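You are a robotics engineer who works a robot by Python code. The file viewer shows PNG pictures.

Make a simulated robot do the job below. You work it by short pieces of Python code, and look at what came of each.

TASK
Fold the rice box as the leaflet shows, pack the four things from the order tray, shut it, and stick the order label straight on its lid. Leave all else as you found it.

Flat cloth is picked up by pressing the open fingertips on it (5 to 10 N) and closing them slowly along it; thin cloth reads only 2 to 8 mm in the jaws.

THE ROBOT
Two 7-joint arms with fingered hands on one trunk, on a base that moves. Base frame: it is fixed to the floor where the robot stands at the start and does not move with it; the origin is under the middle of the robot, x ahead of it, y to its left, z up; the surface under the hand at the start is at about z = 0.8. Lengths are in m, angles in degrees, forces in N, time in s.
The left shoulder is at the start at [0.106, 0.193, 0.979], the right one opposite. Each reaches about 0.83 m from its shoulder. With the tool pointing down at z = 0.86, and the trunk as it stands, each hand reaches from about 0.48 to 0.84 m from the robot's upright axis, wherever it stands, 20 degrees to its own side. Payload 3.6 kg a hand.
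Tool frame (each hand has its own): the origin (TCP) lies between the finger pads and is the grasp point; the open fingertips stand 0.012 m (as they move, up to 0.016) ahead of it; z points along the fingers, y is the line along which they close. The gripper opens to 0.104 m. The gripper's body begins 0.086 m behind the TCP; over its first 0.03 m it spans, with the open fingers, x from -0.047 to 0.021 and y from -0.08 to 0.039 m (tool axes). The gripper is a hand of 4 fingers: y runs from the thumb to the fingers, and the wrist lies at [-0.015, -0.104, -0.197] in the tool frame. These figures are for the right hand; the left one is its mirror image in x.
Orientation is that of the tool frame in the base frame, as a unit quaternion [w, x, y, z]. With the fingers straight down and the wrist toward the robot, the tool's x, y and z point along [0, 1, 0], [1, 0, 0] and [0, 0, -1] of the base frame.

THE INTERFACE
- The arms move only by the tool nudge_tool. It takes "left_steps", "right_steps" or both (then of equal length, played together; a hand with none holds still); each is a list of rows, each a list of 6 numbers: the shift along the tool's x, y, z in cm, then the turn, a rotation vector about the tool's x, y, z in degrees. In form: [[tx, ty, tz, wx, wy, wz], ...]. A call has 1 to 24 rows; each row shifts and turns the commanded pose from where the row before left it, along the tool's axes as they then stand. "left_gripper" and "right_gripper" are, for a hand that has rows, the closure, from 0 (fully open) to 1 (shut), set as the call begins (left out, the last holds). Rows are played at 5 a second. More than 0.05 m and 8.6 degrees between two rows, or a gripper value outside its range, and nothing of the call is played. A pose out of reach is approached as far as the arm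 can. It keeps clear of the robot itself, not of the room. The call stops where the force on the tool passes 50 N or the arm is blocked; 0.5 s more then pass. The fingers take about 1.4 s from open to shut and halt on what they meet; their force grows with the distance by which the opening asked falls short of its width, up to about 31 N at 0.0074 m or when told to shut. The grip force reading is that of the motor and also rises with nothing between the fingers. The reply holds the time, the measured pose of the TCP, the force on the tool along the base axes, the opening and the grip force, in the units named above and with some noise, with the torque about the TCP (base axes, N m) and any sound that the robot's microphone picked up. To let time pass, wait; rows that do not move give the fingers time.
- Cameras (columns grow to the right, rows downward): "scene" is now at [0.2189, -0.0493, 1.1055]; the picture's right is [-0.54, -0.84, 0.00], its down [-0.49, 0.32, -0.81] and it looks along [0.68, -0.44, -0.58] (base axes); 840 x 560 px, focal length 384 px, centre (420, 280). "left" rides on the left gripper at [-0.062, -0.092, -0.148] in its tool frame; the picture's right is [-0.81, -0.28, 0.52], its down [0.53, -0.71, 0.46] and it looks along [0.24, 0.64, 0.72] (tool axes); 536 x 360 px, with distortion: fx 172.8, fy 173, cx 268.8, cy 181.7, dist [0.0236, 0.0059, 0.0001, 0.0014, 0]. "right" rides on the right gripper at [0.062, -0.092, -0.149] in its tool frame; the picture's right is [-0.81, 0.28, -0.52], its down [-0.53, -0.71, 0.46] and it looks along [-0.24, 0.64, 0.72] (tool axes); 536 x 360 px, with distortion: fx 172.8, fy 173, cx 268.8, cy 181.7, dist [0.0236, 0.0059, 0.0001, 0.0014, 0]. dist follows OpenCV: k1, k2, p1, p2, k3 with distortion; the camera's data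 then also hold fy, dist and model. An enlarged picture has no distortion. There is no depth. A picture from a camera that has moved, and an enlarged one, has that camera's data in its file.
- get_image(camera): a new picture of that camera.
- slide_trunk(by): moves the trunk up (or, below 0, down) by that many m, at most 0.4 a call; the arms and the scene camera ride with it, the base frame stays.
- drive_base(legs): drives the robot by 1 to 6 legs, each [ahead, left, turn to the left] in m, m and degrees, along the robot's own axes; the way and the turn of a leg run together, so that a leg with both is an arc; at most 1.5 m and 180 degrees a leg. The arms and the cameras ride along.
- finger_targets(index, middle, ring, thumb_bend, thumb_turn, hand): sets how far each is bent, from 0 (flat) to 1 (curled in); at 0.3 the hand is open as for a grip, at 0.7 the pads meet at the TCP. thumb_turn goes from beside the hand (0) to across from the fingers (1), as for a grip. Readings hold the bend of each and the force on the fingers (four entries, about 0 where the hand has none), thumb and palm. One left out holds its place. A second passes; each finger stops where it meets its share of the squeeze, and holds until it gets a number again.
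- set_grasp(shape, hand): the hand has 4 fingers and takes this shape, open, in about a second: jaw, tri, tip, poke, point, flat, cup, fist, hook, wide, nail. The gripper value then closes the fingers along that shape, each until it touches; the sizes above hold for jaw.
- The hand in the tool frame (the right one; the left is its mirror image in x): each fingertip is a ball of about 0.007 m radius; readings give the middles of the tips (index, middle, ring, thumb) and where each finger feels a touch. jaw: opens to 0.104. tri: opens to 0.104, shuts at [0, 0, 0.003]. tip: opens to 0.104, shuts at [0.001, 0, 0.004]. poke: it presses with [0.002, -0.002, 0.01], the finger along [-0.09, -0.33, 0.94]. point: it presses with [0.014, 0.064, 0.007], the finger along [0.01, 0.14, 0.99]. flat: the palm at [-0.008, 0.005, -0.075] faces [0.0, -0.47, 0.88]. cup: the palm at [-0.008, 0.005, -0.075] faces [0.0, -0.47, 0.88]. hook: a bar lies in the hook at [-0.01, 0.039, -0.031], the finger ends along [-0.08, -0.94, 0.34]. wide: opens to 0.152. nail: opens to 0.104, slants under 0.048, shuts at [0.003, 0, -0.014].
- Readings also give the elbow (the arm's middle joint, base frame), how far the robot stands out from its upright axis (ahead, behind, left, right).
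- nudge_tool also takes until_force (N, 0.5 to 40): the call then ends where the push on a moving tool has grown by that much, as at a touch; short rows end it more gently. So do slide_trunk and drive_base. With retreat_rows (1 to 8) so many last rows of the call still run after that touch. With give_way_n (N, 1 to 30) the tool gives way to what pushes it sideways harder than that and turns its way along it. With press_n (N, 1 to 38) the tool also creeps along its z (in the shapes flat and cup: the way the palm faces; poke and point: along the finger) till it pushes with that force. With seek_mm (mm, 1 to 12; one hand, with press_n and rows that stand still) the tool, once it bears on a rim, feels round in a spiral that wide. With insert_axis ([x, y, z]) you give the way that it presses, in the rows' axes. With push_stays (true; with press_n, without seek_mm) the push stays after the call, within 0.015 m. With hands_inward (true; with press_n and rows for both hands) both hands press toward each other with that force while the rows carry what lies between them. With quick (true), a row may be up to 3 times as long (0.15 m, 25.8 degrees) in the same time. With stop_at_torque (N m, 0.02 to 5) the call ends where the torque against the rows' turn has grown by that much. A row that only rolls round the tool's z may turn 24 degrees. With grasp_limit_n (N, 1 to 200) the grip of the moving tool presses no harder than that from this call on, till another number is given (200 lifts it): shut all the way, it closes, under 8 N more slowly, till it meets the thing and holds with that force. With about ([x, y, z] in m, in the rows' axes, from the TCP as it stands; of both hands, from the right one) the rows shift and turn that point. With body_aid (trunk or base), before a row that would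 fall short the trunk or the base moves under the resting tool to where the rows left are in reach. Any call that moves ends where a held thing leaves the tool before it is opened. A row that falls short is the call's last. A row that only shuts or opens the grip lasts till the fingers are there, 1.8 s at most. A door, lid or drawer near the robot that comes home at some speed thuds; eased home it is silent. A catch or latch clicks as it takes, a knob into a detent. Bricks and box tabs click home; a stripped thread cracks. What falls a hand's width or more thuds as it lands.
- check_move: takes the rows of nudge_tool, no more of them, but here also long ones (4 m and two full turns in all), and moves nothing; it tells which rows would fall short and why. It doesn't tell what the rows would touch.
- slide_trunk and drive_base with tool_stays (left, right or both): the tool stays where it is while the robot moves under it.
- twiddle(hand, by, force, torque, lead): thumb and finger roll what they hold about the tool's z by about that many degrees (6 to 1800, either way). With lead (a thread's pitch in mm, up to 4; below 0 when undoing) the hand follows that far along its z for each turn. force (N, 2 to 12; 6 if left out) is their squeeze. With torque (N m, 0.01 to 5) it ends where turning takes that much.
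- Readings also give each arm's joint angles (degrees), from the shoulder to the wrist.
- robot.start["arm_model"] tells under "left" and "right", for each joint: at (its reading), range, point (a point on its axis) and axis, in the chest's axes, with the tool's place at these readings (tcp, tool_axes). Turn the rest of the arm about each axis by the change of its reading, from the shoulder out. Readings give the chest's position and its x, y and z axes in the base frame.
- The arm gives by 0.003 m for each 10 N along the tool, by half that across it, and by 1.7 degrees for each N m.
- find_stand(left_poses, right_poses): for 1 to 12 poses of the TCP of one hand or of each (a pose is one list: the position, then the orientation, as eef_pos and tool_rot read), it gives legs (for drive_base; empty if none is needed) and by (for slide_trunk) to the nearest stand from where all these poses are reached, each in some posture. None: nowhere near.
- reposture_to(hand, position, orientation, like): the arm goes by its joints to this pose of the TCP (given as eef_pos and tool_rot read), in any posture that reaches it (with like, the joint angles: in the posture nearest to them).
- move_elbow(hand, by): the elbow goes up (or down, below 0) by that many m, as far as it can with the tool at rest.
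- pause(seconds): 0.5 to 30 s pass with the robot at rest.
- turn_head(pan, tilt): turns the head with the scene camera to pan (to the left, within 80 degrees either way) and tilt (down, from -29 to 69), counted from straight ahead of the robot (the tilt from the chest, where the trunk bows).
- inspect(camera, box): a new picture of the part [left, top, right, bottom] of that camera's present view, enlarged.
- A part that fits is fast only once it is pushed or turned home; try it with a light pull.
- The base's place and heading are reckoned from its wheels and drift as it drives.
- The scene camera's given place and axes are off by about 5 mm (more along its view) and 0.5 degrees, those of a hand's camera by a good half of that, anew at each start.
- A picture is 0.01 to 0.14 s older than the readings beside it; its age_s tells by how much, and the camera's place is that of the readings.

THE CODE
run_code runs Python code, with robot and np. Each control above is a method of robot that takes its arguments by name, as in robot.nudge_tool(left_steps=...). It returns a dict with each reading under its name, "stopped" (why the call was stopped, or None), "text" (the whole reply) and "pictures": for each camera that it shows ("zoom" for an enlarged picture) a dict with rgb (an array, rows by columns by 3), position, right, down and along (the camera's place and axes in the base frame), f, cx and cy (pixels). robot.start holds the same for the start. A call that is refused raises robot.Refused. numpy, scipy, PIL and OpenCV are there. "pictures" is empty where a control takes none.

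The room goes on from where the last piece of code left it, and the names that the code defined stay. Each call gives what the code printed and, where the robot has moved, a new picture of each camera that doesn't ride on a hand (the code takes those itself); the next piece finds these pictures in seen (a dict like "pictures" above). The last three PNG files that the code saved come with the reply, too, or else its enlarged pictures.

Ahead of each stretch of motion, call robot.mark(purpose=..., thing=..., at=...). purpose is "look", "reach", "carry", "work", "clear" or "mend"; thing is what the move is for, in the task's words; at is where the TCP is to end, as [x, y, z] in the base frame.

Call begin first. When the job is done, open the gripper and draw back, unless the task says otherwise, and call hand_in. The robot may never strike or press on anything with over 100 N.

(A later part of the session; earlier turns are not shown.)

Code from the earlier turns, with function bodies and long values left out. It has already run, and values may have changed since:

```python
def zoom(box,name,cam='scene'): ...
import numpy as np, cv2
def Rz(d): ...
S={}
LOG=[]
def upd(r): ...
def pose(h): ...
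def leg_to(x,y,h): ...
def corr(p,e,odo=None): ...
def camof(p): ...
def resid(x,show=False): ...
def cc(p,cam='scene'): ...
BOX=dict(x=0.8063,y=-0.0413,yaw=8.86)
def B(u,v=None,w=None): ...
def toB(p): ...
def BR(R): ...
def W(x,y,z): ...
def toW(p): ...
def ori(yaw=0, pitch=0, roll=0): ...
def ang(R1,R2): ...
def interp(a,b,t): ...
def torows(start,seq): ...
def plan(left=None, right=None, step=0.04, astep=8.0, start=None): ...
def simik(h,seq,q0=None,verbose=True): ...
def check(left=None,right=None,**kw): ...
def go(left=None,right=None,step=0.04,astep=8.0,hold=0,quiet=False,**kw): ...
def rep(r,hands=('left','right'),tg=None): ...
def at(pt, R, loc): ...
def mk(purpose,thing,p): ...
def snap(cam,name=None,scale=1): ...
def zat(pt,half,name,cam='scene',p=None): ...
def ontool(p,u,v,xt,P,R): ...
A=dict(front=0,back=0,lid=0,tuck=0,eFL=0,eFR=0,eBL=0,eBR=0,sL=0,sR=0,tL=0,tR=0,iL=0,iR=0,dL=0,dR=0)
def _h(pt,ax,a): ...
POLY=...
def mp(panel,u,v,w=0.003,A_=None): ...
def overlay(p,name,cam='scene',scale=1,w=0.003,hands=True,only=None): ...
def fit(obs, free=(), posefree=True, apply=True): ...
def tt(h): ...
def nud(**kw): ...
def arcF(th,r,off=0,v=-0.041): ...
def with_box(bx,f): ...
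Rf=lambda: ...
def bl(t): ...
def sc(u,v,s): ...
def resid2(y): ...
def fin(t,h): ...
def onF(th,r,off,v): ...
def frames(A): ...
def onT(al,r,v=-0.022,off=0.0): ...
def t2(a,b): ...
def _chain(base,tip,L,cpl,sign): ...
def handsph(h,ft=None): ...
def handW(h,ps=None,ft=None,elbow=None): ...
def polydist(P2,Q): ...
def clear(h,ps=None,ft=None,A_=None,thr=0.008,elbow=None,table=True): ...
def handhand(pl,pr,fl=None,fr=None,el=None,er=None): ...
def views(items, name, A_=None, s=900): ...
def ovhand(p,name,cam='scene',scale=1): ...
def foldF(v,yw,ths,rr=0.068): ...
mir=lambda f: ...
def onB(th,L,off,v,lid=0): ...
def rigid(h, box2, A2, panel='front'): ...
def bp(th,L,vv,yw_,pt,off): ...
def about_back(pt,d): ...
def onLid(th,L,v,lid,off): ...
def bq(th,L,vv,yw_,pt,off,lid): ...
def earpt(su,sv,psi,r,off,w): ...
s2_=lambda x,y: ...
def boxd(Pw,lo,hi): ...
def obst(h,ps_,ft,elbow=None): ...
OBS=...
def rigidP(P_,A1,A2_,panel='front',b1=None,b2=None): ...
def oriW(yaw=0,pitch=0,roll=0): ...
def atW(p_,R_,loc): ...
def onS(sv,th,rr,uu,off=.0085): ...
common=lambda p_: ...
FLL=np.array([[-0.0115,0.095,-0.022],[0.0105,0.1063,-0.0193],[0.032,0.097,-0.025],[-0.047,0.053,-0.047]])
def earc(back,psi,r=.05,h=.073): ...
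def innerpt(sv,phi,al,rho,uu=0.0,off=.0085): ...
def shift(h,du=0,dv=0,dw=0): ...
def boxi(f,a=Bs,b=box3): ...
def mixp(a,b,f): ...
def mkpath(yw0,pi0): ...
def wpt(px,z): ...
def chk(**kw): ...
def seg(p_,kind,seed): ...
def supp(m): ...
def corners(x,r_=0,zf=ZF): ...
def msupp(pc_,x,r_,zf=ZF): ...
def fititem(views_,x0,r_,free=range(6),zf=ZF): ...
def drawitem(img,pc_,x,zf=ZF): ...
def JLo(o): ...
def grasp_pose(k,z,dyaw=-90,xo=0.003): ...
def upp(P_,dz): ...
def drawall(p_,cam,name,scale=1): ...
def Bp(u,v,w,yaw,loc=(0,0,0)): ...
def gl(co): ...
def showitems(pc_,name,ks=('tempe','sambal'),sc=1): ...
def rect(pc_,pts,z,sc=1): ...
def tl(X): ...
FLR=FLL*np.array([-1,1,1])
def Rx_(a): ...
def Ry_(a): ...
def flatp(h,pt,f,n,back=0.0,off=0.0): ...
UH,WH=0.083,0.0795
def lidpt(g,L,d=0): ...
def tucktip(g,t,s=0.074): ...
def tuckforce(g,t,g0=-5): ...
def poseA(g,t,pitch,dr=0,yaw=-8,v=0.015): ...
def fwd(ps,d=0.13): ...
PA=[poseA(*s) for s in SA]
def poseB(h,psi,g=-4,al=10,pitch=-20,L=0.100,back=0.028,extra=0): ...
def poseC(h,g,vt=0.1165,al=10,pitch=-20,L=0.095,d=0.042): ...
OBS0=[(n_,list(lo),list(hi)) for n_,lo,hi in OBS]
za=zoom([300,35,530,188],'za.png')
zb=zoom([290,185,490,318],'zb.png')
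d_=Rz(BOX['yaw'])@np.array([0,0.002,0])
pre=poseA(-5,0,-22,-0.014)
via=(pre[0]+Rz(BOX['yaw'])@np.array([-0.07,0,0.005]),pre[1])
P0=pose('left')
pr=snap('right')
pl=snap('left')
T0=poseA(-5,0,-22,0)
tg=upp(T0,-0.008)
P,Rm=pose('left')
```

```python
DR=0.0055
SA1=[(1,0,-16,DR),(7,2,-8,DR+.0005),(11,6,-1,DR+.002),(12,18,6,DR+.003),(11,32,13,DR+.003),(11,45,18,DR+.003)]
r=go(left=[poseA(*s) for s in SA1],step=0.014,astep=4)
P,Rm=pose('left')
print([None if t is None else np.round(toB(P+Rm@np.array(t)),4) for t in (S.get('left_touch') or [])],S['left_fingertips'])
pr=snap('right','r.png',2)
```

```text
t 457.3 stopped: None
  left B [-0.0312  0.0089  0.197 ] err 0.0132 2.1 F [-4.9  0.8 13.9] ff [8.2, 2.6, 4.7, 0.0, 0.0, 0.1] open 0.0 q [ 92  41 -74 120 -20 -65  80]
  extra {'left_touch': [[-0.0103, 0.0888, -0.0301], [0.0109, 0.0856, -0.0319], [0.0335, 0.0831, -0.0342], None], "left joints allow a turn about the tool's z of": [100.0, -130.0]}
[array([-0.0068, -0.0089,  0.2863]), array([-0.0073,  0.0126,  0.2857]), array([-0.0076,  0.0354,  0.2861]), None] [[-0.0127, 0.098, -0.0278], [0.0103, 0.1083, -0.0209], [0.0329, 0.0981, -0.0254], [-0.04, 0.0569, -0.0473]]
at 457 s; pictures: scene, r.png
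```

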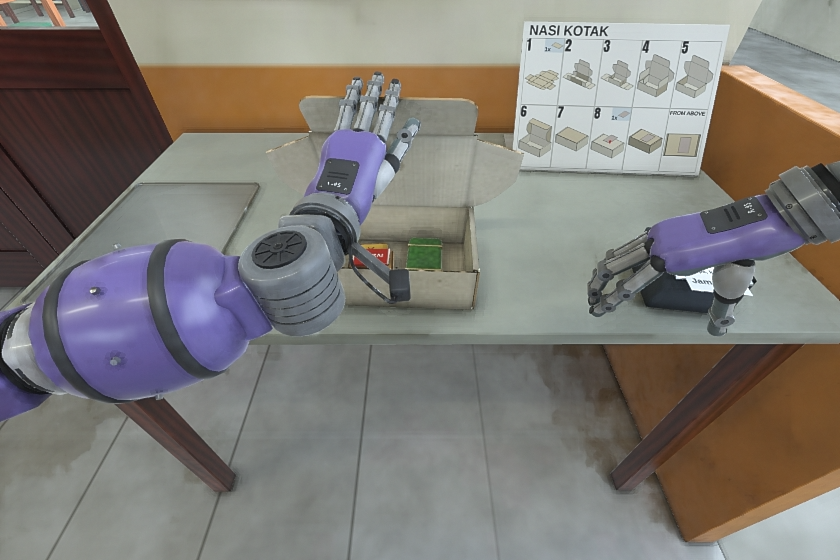

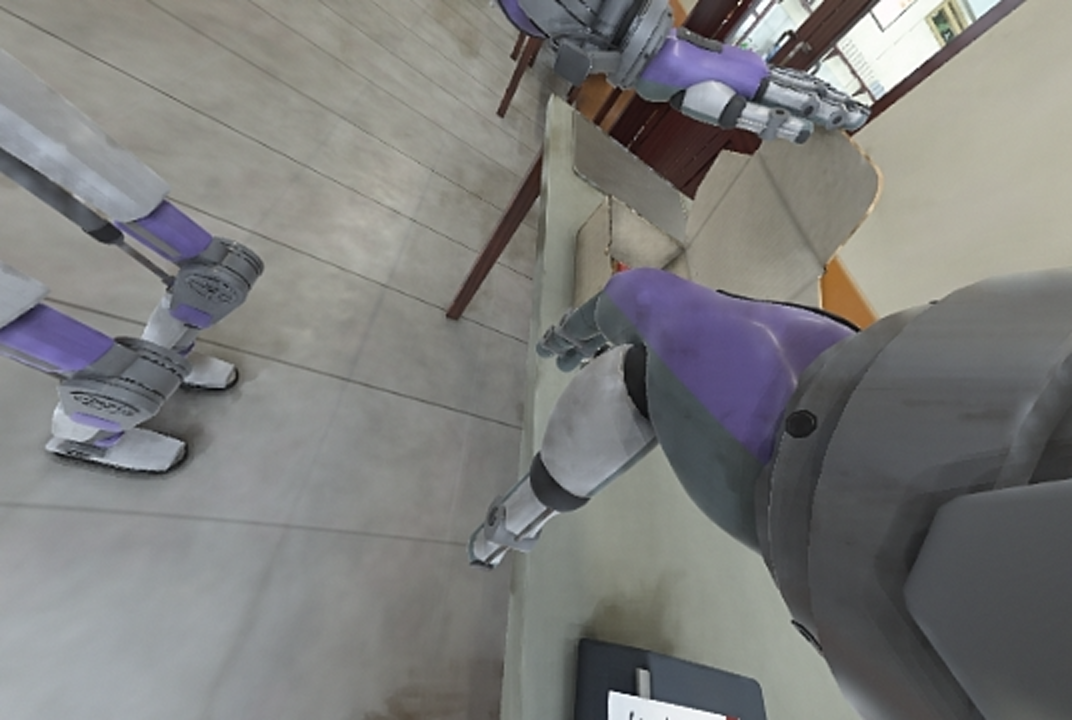

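```python
za=zoom([255,80,525,260],'za.png')
zr_=zoom([320,40,470,190],'zr.png','right')
from PIL import Image
im=Image.open('zr.png'); im.resize((im.width*2,im.height*2),Image.LANCZOS).save('zr.png')
print(POLY['tuck'],POLY['dL'],POLY['lid'])
```

```text
[(0.311, -0.108), (0.366, -0.108), (0.379, -0.102), (0.385, -0.088), (0.385, 0.088), (0.379, 0.102), (0.366, 0.108), (0.311, 0.108)] [(0.16, 0.112), (0.164, 0.129), (0.176, 0.147), (0.197, 0.164), (0.2256, 0.1814), (0.281, 0.1813), (0.305, 0.113)] [(0.157, -0.113), (0.311, -0.113), (0.311, 0.113), (0.157, 0.113)]
at 457 s; pictures: za.png, zr.png
```

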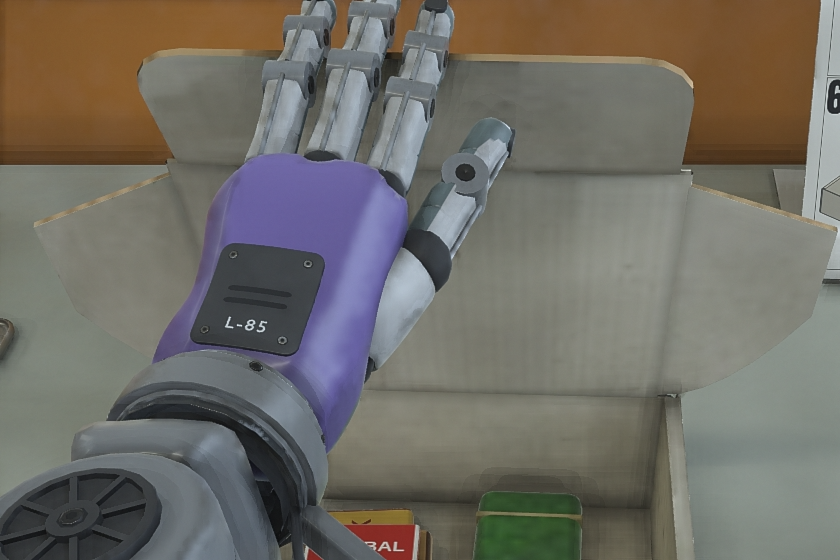

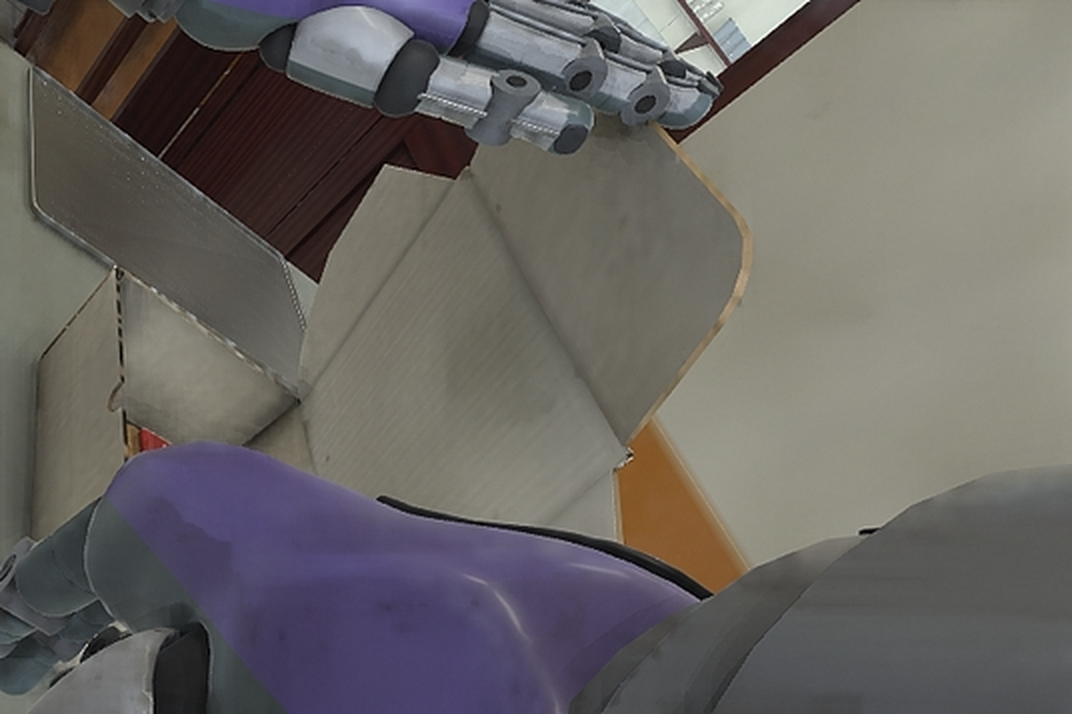

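```python
h2=lambda x,y:(x/2,y/2)
obs=[(za,'scene',('lid',0.312,-0.113,0.0015),(692,171)),(za,'scene',('lid',0.312,0.113,0.0015),(167,160)),
(za,'scene',('tuck',0.384,0.088,0.0015),(172,51)),(za,'scene',('tuck',0.384,-0.088,0.0015),(655,61)),
(za,'scene',('dL',0.281,0.1813,0.0015),(34,224)),(za,'scene',('dR',0.281,-0.1813,0.0015),(836,229)),
(za,'scene',('back',0.157,-0.12,0.0015),(678,396)),
(zr_,'right',('lid',0.312,-0.113,0.0015),h2(630,456)),(zr_,'right',('lid',0.312,0.113,0.0015),h2(468,168)),(zr_,'right',('tuck',0.384,-0.088,0.0015),h2(738,214)),
(zr_,'right',('dL',0.281,0.1813,0.0015),h2(385,166))]
fit(obs,free=('back','lid','tuck','dL','dR'),posefree=False)
print(A)
overlay(za,'za.png','scene',1); overlay(zr_,'zr.png','right',2)
g_=A['back']+A['lid']-90; print('gamma',g_,'tau',A['tuck'])
F=Rz(-BOX['yaw'])@(-np.array(S['left_ft_force'])); print(F)
T=toB(mp('tuck',0.384,0,0.0015)) if False else None
print(mp('tuck',0.384,0,0.0015),mp('lid',0.311,0,0.0015),mp('lid',0.157,0,0.0015))
```

```text
fit [  0.6958   0.0323 -27.1018] {'back': np.float64(87.3), 'lid': np.float64(23.2), 'tuck': np.float64(14.5), 'dL': np.float64(6.5), 'dR': np.float64(-0.5)} res mm [1.8 3.1 3.4 4.4 2.6 0.3 5.4 2.9 2.2 4.7 3.7]
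{'front': np.float64(88.6248074358248), 'back': np.float64(87.27978847108135), 'lid': np.float64(23.165860637858163), 'tuck': np.float64(14.50274033339073), 'eFL': 90, 'eFR': 90, 'eBL': 90, 'eBR': 90, 'sL': 90, 'sR': 90, 'tL': 90, 'tR': 90, 'iL': 90, 'iR': 90, 'dL': np.float64(6.515632211626356), 'dR': np.float64(-0.5176608004359582), 'tilt': 0, 'rollb': 0, 'dz': 0}
gamma 20.445649108939506 tau 14.50274033339073
[  4.9275  -0.8483 -13.9   ]
[-0.0129  0.      0.2835] [0.0289 0.     0.2237] [0.0827 0.     0.0794]
at 457 s; pictures: za.png, zr.png
```

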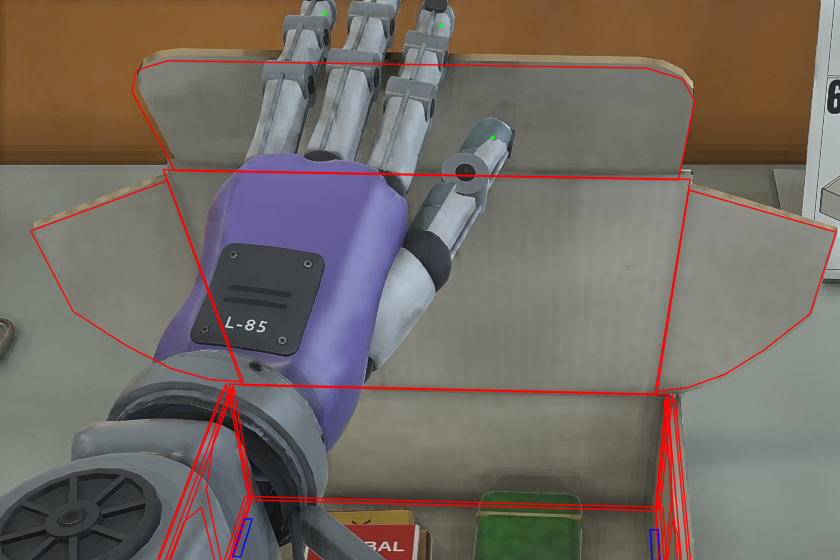

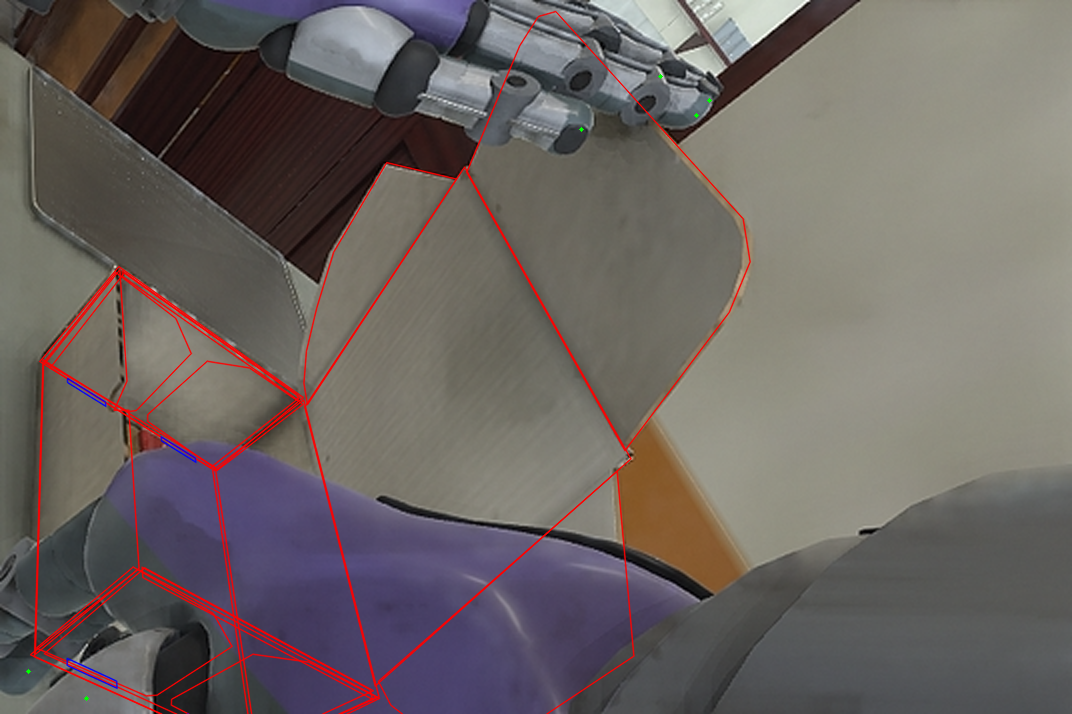

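```python
A_l=dict(A)
r=go(left=[poseA(8,55,19,DR+.003),poseA(7,68,21,DR+.003)],step=0.008,astep=4)
P,Rm=pose('left')
print([None if t is None else np.round(toB(P+Rm@np.array(t)),4) for t in (S.get('left_touch') or [])],S['left_fingertips'])
print(Rz(-BOX['yaw'])@(-np.array(S['left_ft_force'])), tucktip(7,68))
pr=snap('right','r.png',2)
```

```text
t 458.9 stopped: None
  left B [-0.0221  0.0101  0.1541] err 0.0092 1.5 F [-1.7 -0.5  3.5] ff [1.5, 0.0, 1.0, 0.0, 0.0, 0.0] open 0.0961 q [ 87  40 -75 115 -26 -61  84]
  extra {'left_touch': [[-0.0119, 0.0844, -0.0278], None, [0.0316, 0.0787, -0.0306], None], "left joints allow a turn about the tool's z of": [330.0, -150.0]}
[array([ 0.0023, -0.0094,  0.2382]), None, array([0.0026, 0.0346, 0.2373]), None] [[-0.0109, 0.0948, -0.0229], [0.011, 0.1054, -0.0192], [0.032, 0.0949, -0.021], [-0.04, 0.0569, -0.0473]]
[ 1.65    0.5074 -3.5   ] [-0.0072  0.2515]
at 459 s; pictures: scene, r.png
```

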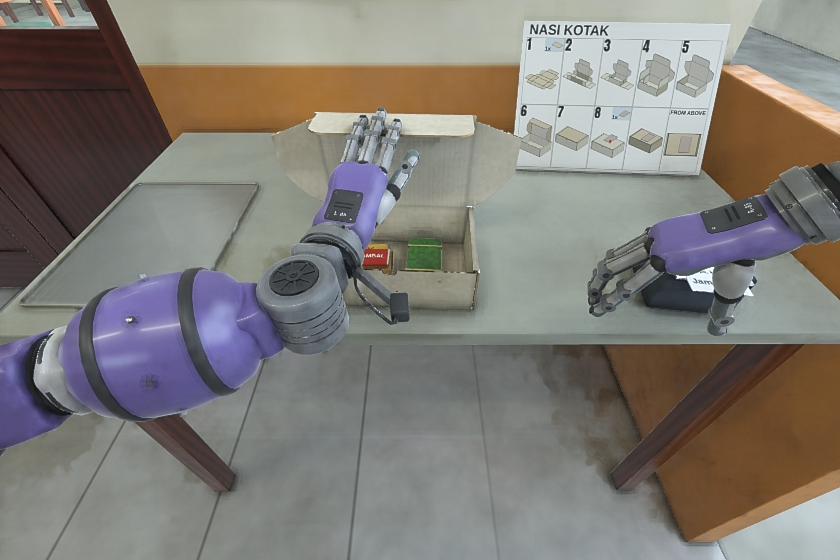

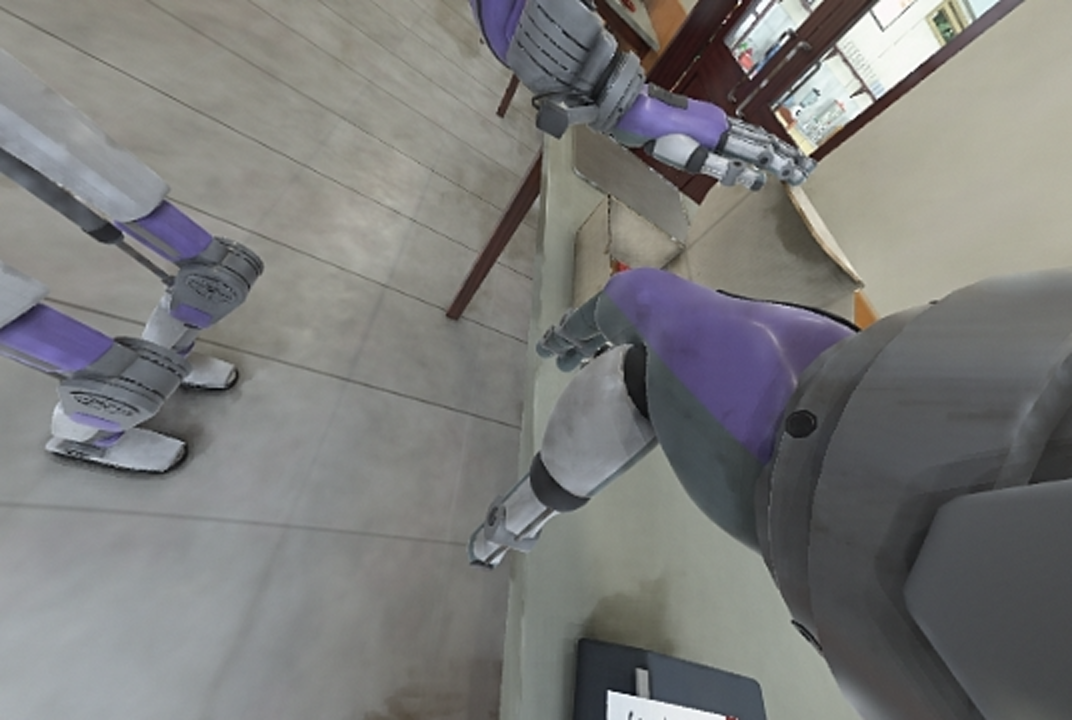

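```python
P,Rm=pose('left')
ct=np.array([0.010,0.0816,-0.029])   # where the edge bears on the fingers (tool frame)
print(np.round(toB(P+Rm@ct),4))
def Rflat(pitch,yaw=-8):
    return poseA(0,0,pitch,yaw=yaw)[1]
def atc(u,v,w,Rb,loc=ct): return (B(u,v,w)-Rb@loc,Rb)
fold=[atc(0.002,0.013,0.225,Rflat(25)),atc(0.005,0.013,0.2125,Rflat(28))]
r=go(left=fold,step=0.008,astep=4,hold=1)
P,Rm=pose('left')
tt=[None if t is None else np.round(toB(P+Rm@np.array(t)),4) for t in (S.get('left_touch') or [])]; print(tt)
for t in tt:
    if t is not None:
        rr=np.hypot(t[0]-UH,t[2]-0.0015-WH); print('tau',np.degrees(np.arccos((rr**2-0.029192)/0.022792)))
print(Rz(-BOX['yaw'])@(-np.array(S['left_ft_force'])))
pr=snap('right','r.png',2)
```

```text
[0.0027 0.0127 0.2376]
t 460.6 stopped: None
  left B [-0.005   0.0113  0.1246] err 0.0030 0.5 F [-0.9 -0.2  2.1] ff [2.1, 0.1, 0.5, 0.0, 0.0, 0.1] open 0.0 q [ 82  37 -76 106 -46 -57  95]
  extra {'left_touch': [[-0.0119, 0.0886, -0.0249], None, [0.0324, 0.0933, -0.0198], None], "left joints allow a turn about the tool's z of": [120.0, -180.0]}
[array([ 0.0121, -0.0089,  0.2136]), None, array([0.024 , 0.0341, 0.2184]), None]
tau 106.78639103390616
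tau 107.44347880659724
[ 0.8923  0.232  -2.1   ]
at 461 s; pictures: scene, r.png
```

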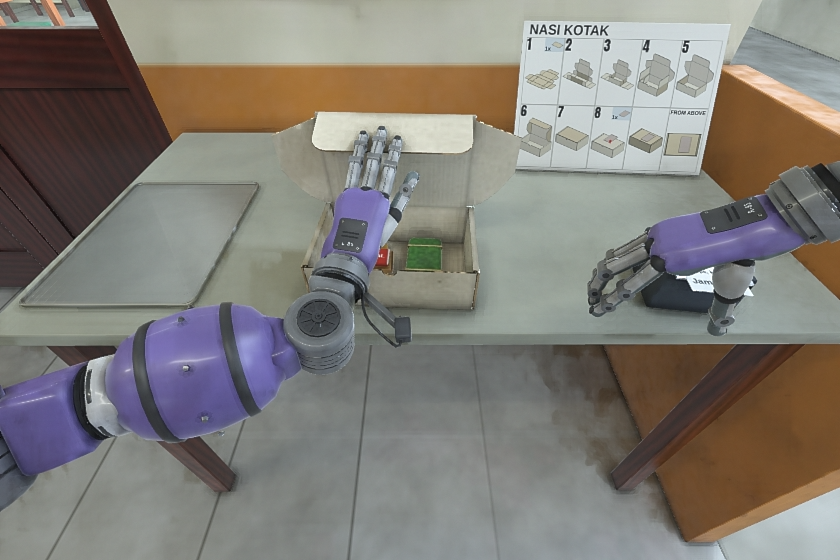

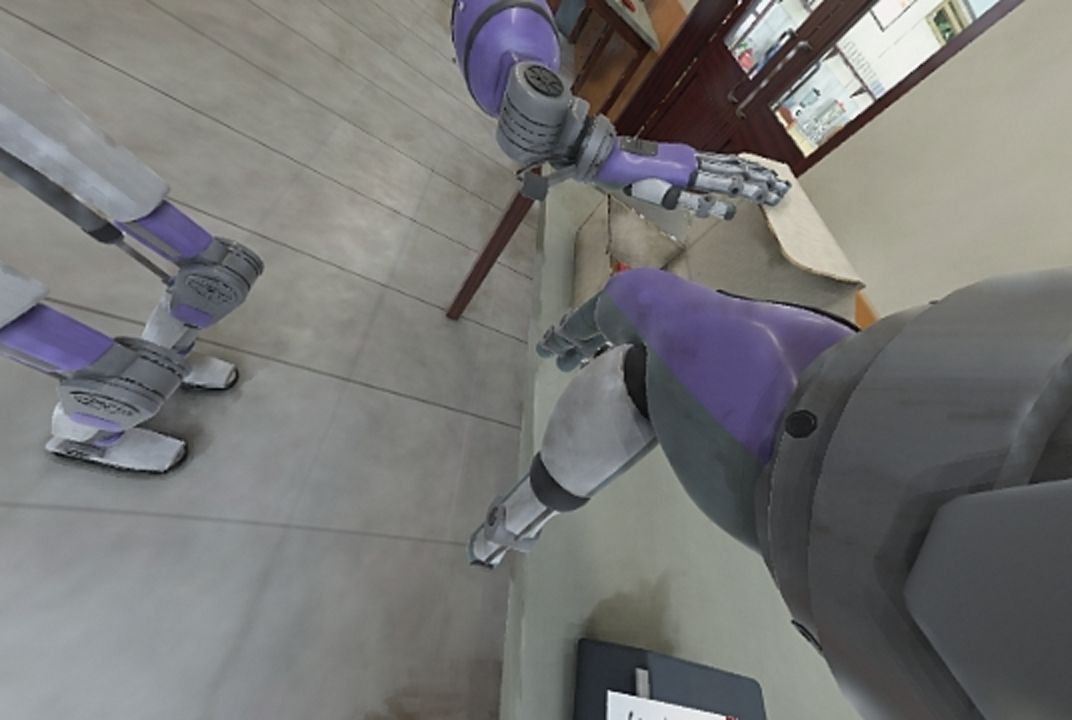

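```python
za=zoom([255,80,525,260],'za.png')
A.update(back=86.5,lid=3.5,tuck=68,dL=7,dR=0)
def poseB(h,psi,g=0,al=10,pitch=-28,L=0.113,back=0.044,extra=0):
    sg=1 if h=='left' else -1
    ps=np.radians(psi); e=lidpt(g,L,0.069*np.sin(ps)); v=sg*(0.113+0.069*np.cos(ps))
    Rb=Rz(-sg*al)@Ry_(-pitch); n=Rb@np.array([0,-sg,0])
    return flatp(h,np.array([e[0],v,e[1]])+extra*n,Rb@[1,0,0],n,back=back,off=0.007)
RH=atc(0.068,0.013,0.272,Rflat(-3))
Lp=[atc(0.003,0.013,0.24,Rflat(22)),atc(0.008,0.013,0.27,Rflat(10)),RH,RH]
Rvia=poseB('right',0,al=22,extra=-0.045); Rvia=(Rvia[0]+Rz(BOX['yaw'])@np.array([-0.09,-0.015,0]),Rvia[1])
Rpre=poseB('right',0,al=28,extra=-0.018)
P0=pose('right')
Rp=[mixp(P0,Rvia,0.5),Rvia,poseB('right',0,al=26,extra=-0.04),Rpre]
for a_,b_ in zip([P0]+Rp[:-1],Rp):
    for f_ in (.33,.66,1): 
        q=mixp(a_,b_,f_); print(np.round(toB(q[0]),3),clear('right',q,FLR,thr=0.015),obst('right',q,FLR))
chk(left=Lp,right=Rp)
```

```text
[-0.168 -0.279  0.145]  
[-0.142 -0.26   0.16 ]  
[-0.116 -0.241  0.174]  
[-0.09  -0.222  0.188]  
[-0.064 -0.203  0.202]  
[-0.038 -0.183  0.217]  
[-0.009 -0.177  0.217]  
[ 0.019 -0.172  0.217]  
[ 0.049 -0.166  0.217]  
[ 0.045 -0.16   0.217]  
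[ 0.042 -0.154  0.217]  
[ 0.038 -0.147  0.217] middle-dR:15 
left rows 20 worst [ 0.  0. 18.] q [106  35 -70 105  21 -65  64] elbowW [0.3428 0.3496 1.0564] right rows 20 worst [ 0.      0.0001 15.    ] q [114  48 -83  80 111 -31  70] elbowW [ 0.3086 -0.4051  1.0951] every row is in reach
at 461 s; pictures: scene, za.png
```

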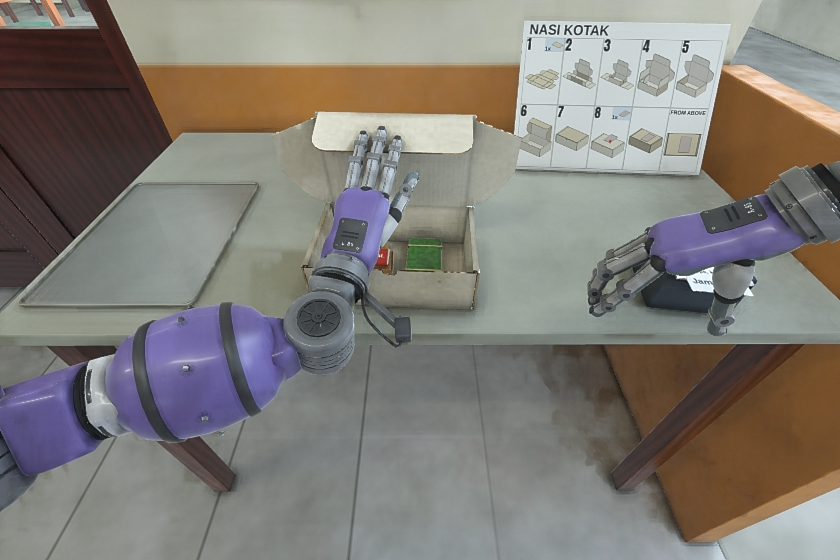

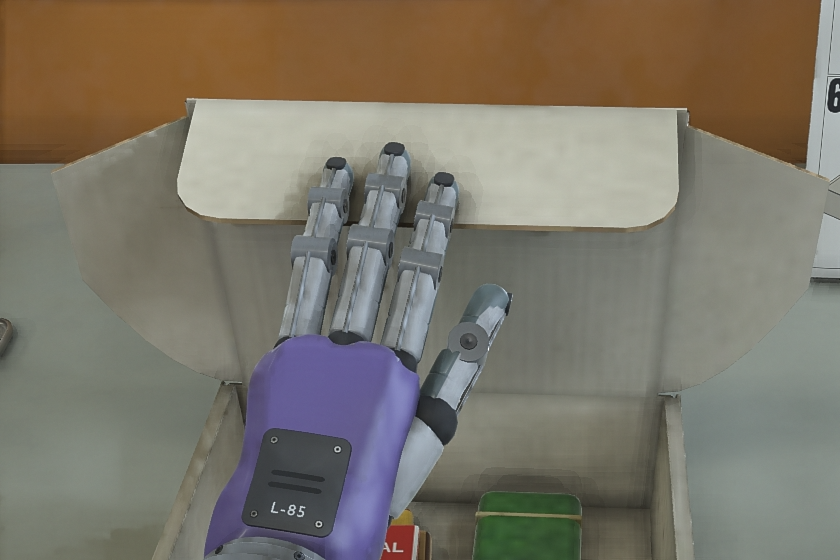

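```python
A0=dict(A); A.update(tuck=103)
obs=[(za,'scene',('lid',0.311,-0.113,0.0),(688,109)),(za,'scene',('lid',0.311,0.113,0.0),(187,99)),
(za,'scene',('tuck',0.384,0.088,0.0015),(218,221)),(za,'scene',('tuck',0.384,-0.088,0.0015),(641,229)),
(za,'scene',('dL',0.281,0.1813,0.0015),(52,172)),(za,'scene',('dR',0.281,-0.1813,0.0015),(829,180)),
(za,'scene',('back',0.157,-0.12,0.0015),(678,396)),(za,'scene',('back',0.157,0.12,0.0015),(223,382))]
fit(obs,free=('back','lid','tuck','dL','dR'),posefree=False)
mk('reach',"lid's right dust flap",Rpre)
r=robot.set_grasp(shape='flat',hand='right'); LOG.append(r); upd(r)
r=go(left=Lp,right=Rp)
za=zoom([255,60,525,240],'za.png'); pr=snap('right','r.png',2); pl=snap('left','l.png',2)
```

```text
fit [  0.6958   0.0323 -27.102 ] {'back': np.float64(89.4), 'lid': np.float64(1.9), 'tuck': np.float64(107.5), 'dL': np.float64(7.6), 'dR': np.float64(4.0)} res mm [1.9 1.5 1.9 5.  2.3 0.6 4.9 2.8]
t 466.1 stopped: None
  left B [0.0142 0.0095 0.2037] err 0.0013 0.5 F [-0.1  1.   0.5] ff [0.2, 0.0, 0.0, 0.1, 0.1, 0.0] open 0.0 q [106  36 -71 105  21 -65  65]
  right B [ 0.0404 -0.1478  0.216 ] err 0.0025 0.2 F [-0.3 -0.  -0.1] ff [0.0, 0.1, 0.0, 0.1, 0.0, 0.0] open 0.0 q [112  47 -79  79 109 -32  70]
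  extra {"left joints allow a turn about the tool's z of": [50.0, -130.0], "right joints allow a turn about the tool's z of": [70.0, -90.0]}
at 466 s; pictures: scene, za.png, r.png, l.png
```

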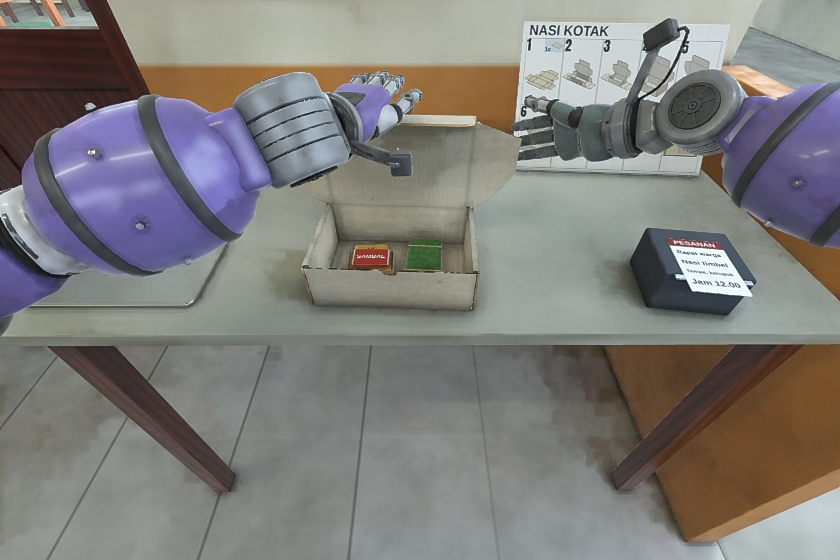

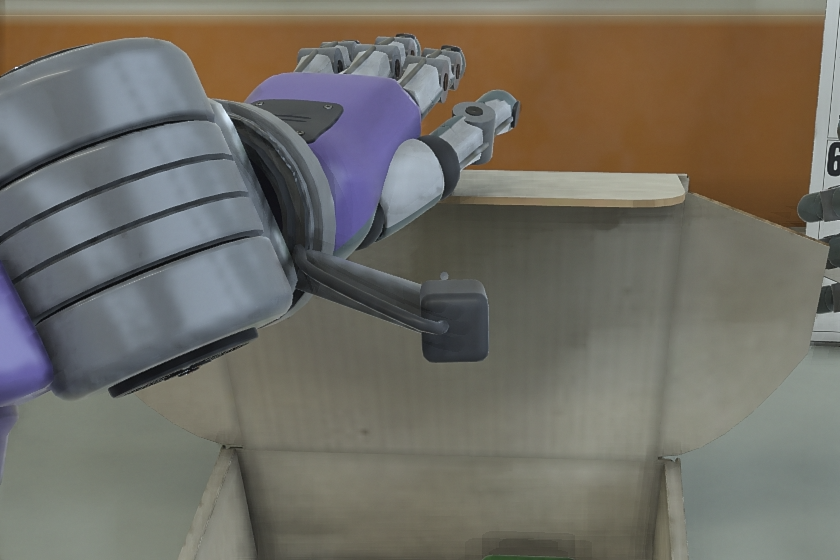

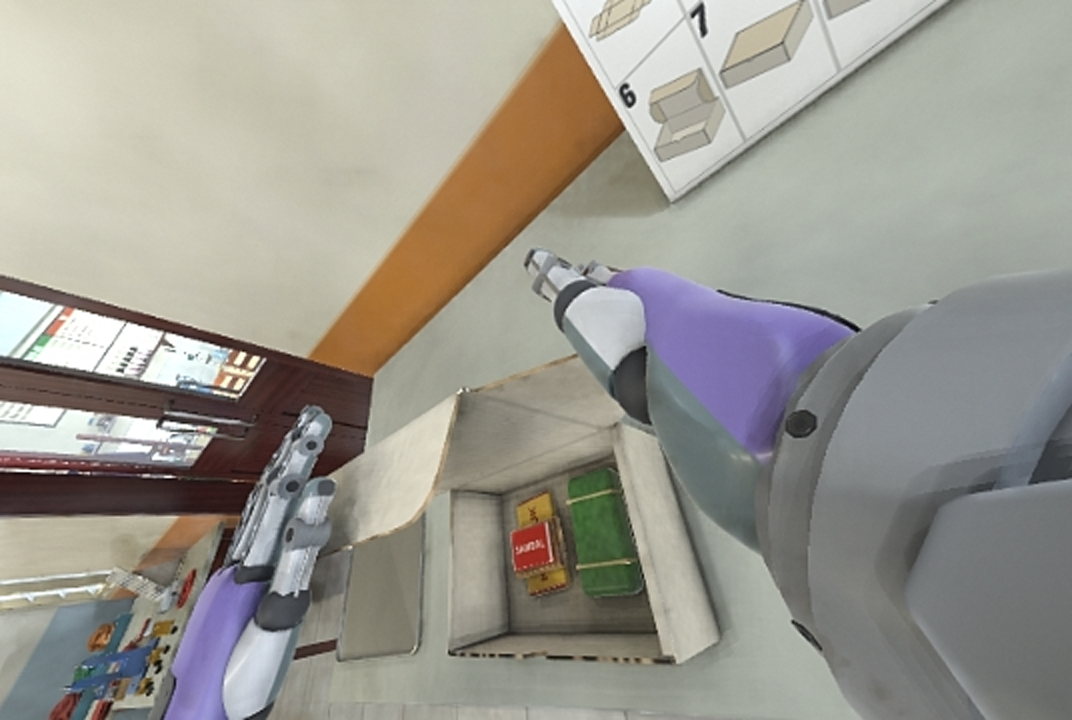

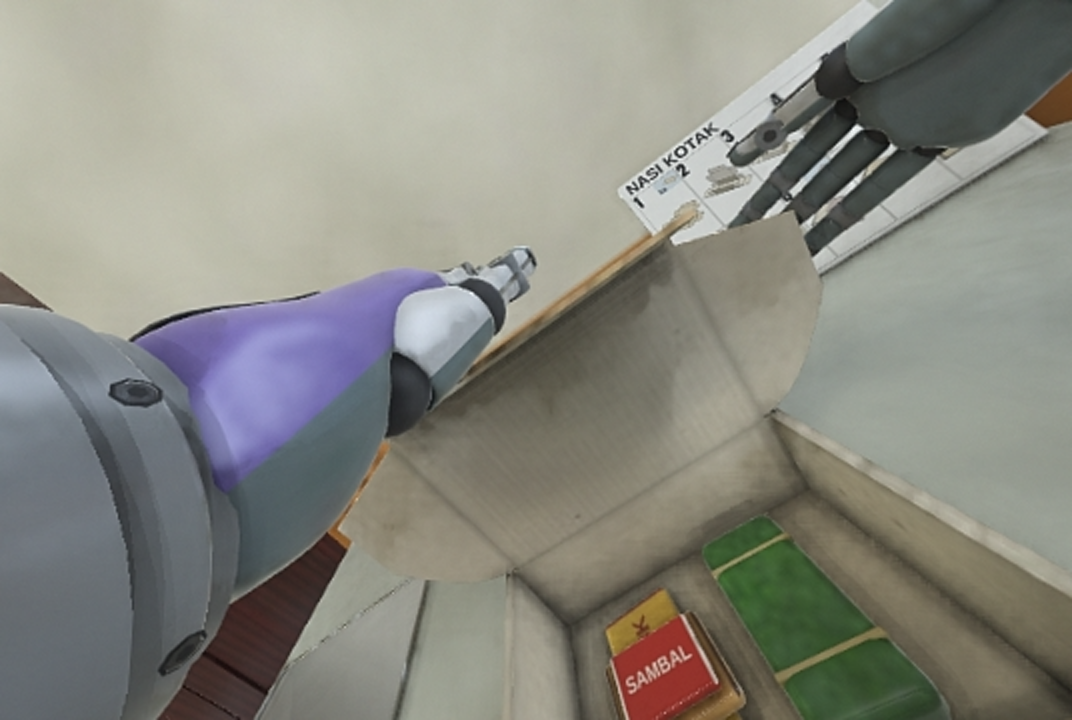

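```python
zr_=zoom([140,170,380,340],'zr.png','right')
im=Image.open('zr.png'); im.resize((im.width*2,im.height*2),Image.LANCZOS).save('zr.png')
A.update(tuck=72,lid=6,back=87,dR=0)
obs=[(za,'scene',('lid',0.311,-0.113,0.0),(688,175)),(za,'scene',('tuck',0.384,-0.088,0.0015),(645,204)),(za,'scene',('dR',0.281,-0.1813,0.0015),(829,245)),
(za,'scene',('back',0.157,-0.12,0.0015),(678,460)),(za,'scene',('back',0.157,0.12,0.0015),(224,447)),
(pr,'right',('lid',0.311,-0.113,0.0),s2_(465,390)),(pr,'right',('tuck',0.384,-0.088,0.0015),s2_(392,534)),
(pl,'left',('dR',0.281,-0.1813,0.0015),s2_(793,212)),(pl,'left',('dR',0.2256,-0.1814,0.0015),s2_(823,289)),(pl,'left',('dL',0.281,0.1813,0.0015),s2_(337,528))]
fit(obs,free=('back','lid','tuck','dL','dR'),posefree=False)
overlay(zr_,'zr2.png','right',2); overlay(za,'za.png','scene',1); overlay(pl,'l.png','left',2)
```

```text
fit [  0.6958   0.0323 -27.1021] {'back': np.float64(90.2), 'lid': np.float64(3.1), 'tuck': np.float64(70.0), 'dL': np.float64(1.6), 'dR': np.float64(-1.3)} res mm [1.4 4.8 1.2 4.9 2.2 1.5 3.9 2.3 2.3 1.5]
at 466 s; pictures: zr2.png, za.png, l.png
```

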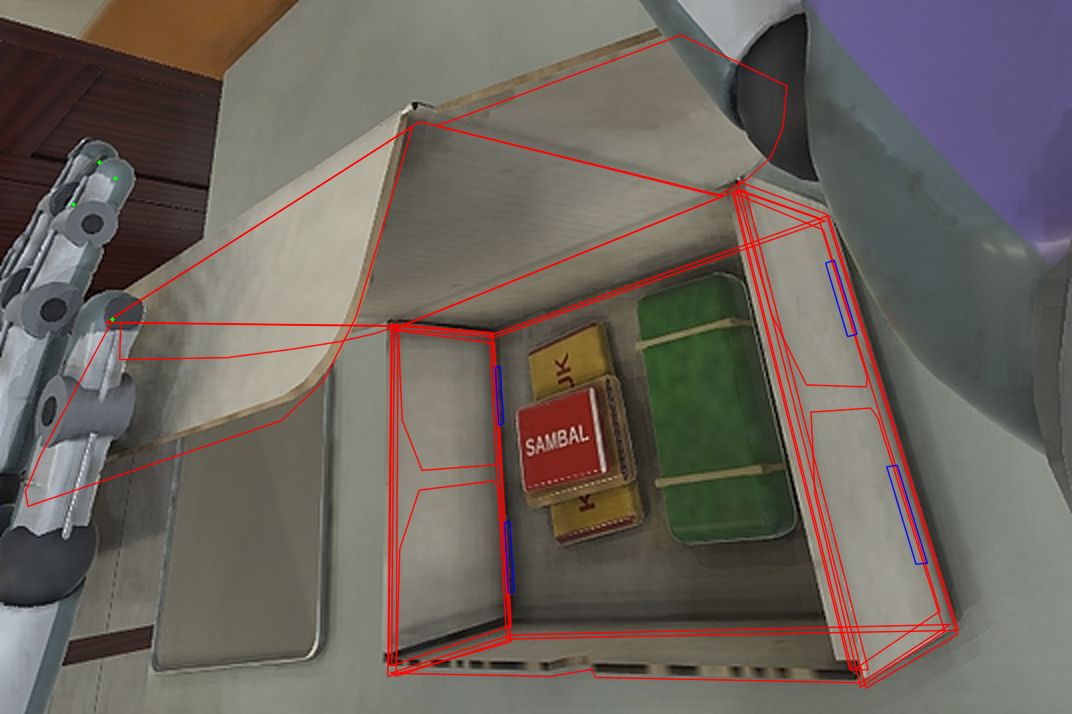

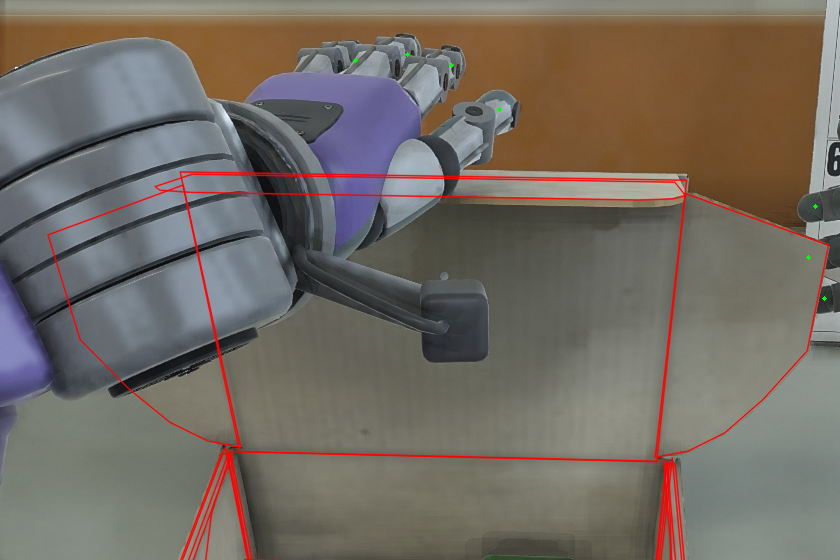

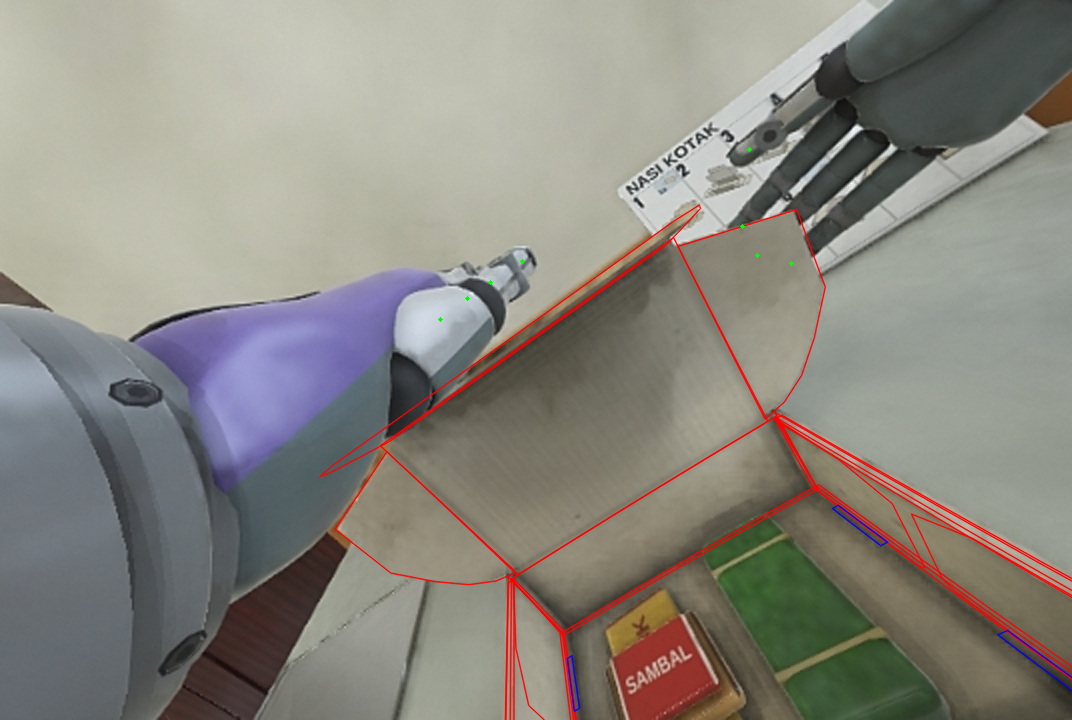

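```python
A.update(back=88.5,lid=4.5,tuck=72,dL=5,dR=0); UH=0.081
H1=atc(0.077,0.005,0.243,Rflat(-6)); H2=atc(0.077,0.005,0.220,Rflat(-6))
mk('work',"lid",H2)
r=go(left=[H1])
r=go(left=[H2],until_force=8.5)
P,Rm=pose('left')
print([None if t is None else np.round(toB(P+Rm@np.array(t)),4) for t in (S.get('left_touch') or [])])
print(Rz(-BOX['yaw'])@(-np.array(S['left_ft_force'])))
za=zoom([255,80,525,260],'za.png'); overlay(za,'za.png','scene',1); pr=snap('right','r.png',2)
```

```text
t 466.7 stopped: None
  left B [0.0198 0.0022 0.1793] err 0.0015 0.5 F [0.  1.  0.5] ff [0.1, 0.0, 0.1, 0.0, 0.8, 0.0] open 0.0 q [105  34 -72 102  22 -64  63]
  extra {'left_touch': [None, None, None, [-0.0296, 0.0175, -0.0589]], "left joints allow a turn about the tool's z of": [150.0, -150.0]}
t 468.4 stopped: stopped in row 1 (left hand): the force on the tool changed by as much as was asked; the commanded pose now lies on the row's line, as far along as the tool got
  left B [0.0178 0.0032 0.1679] err 0.0127 1.2 F [-1.1  0.3  7.2] ff [0.3, 0.0, 4.9, 0.0, 2.2, 0.1] open 0.0961 q [102  34 -71 103  18 -63  65]
  extra {'left_touch': [None, None, [0.0322, 0.0747, -0.034], [-0.0414, 0.0544, -0.0412]], "left joints allow a turn about the tool's z of": [50.0, -150.0], 'stopped in row 1 (left hand)': "the force on the tool changed by as much as was asked; the commanded pose now lies on the row's line, as far along as the tool got"}
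[None, None, array([0.0695, 0.0291, 0.2344]), array([ 0.038 , -0.0408,  0.2314])]
[ 1.0766 -0.3477 -7.2   ]
at 468 s; pictures: scene, za.png, r.png
```

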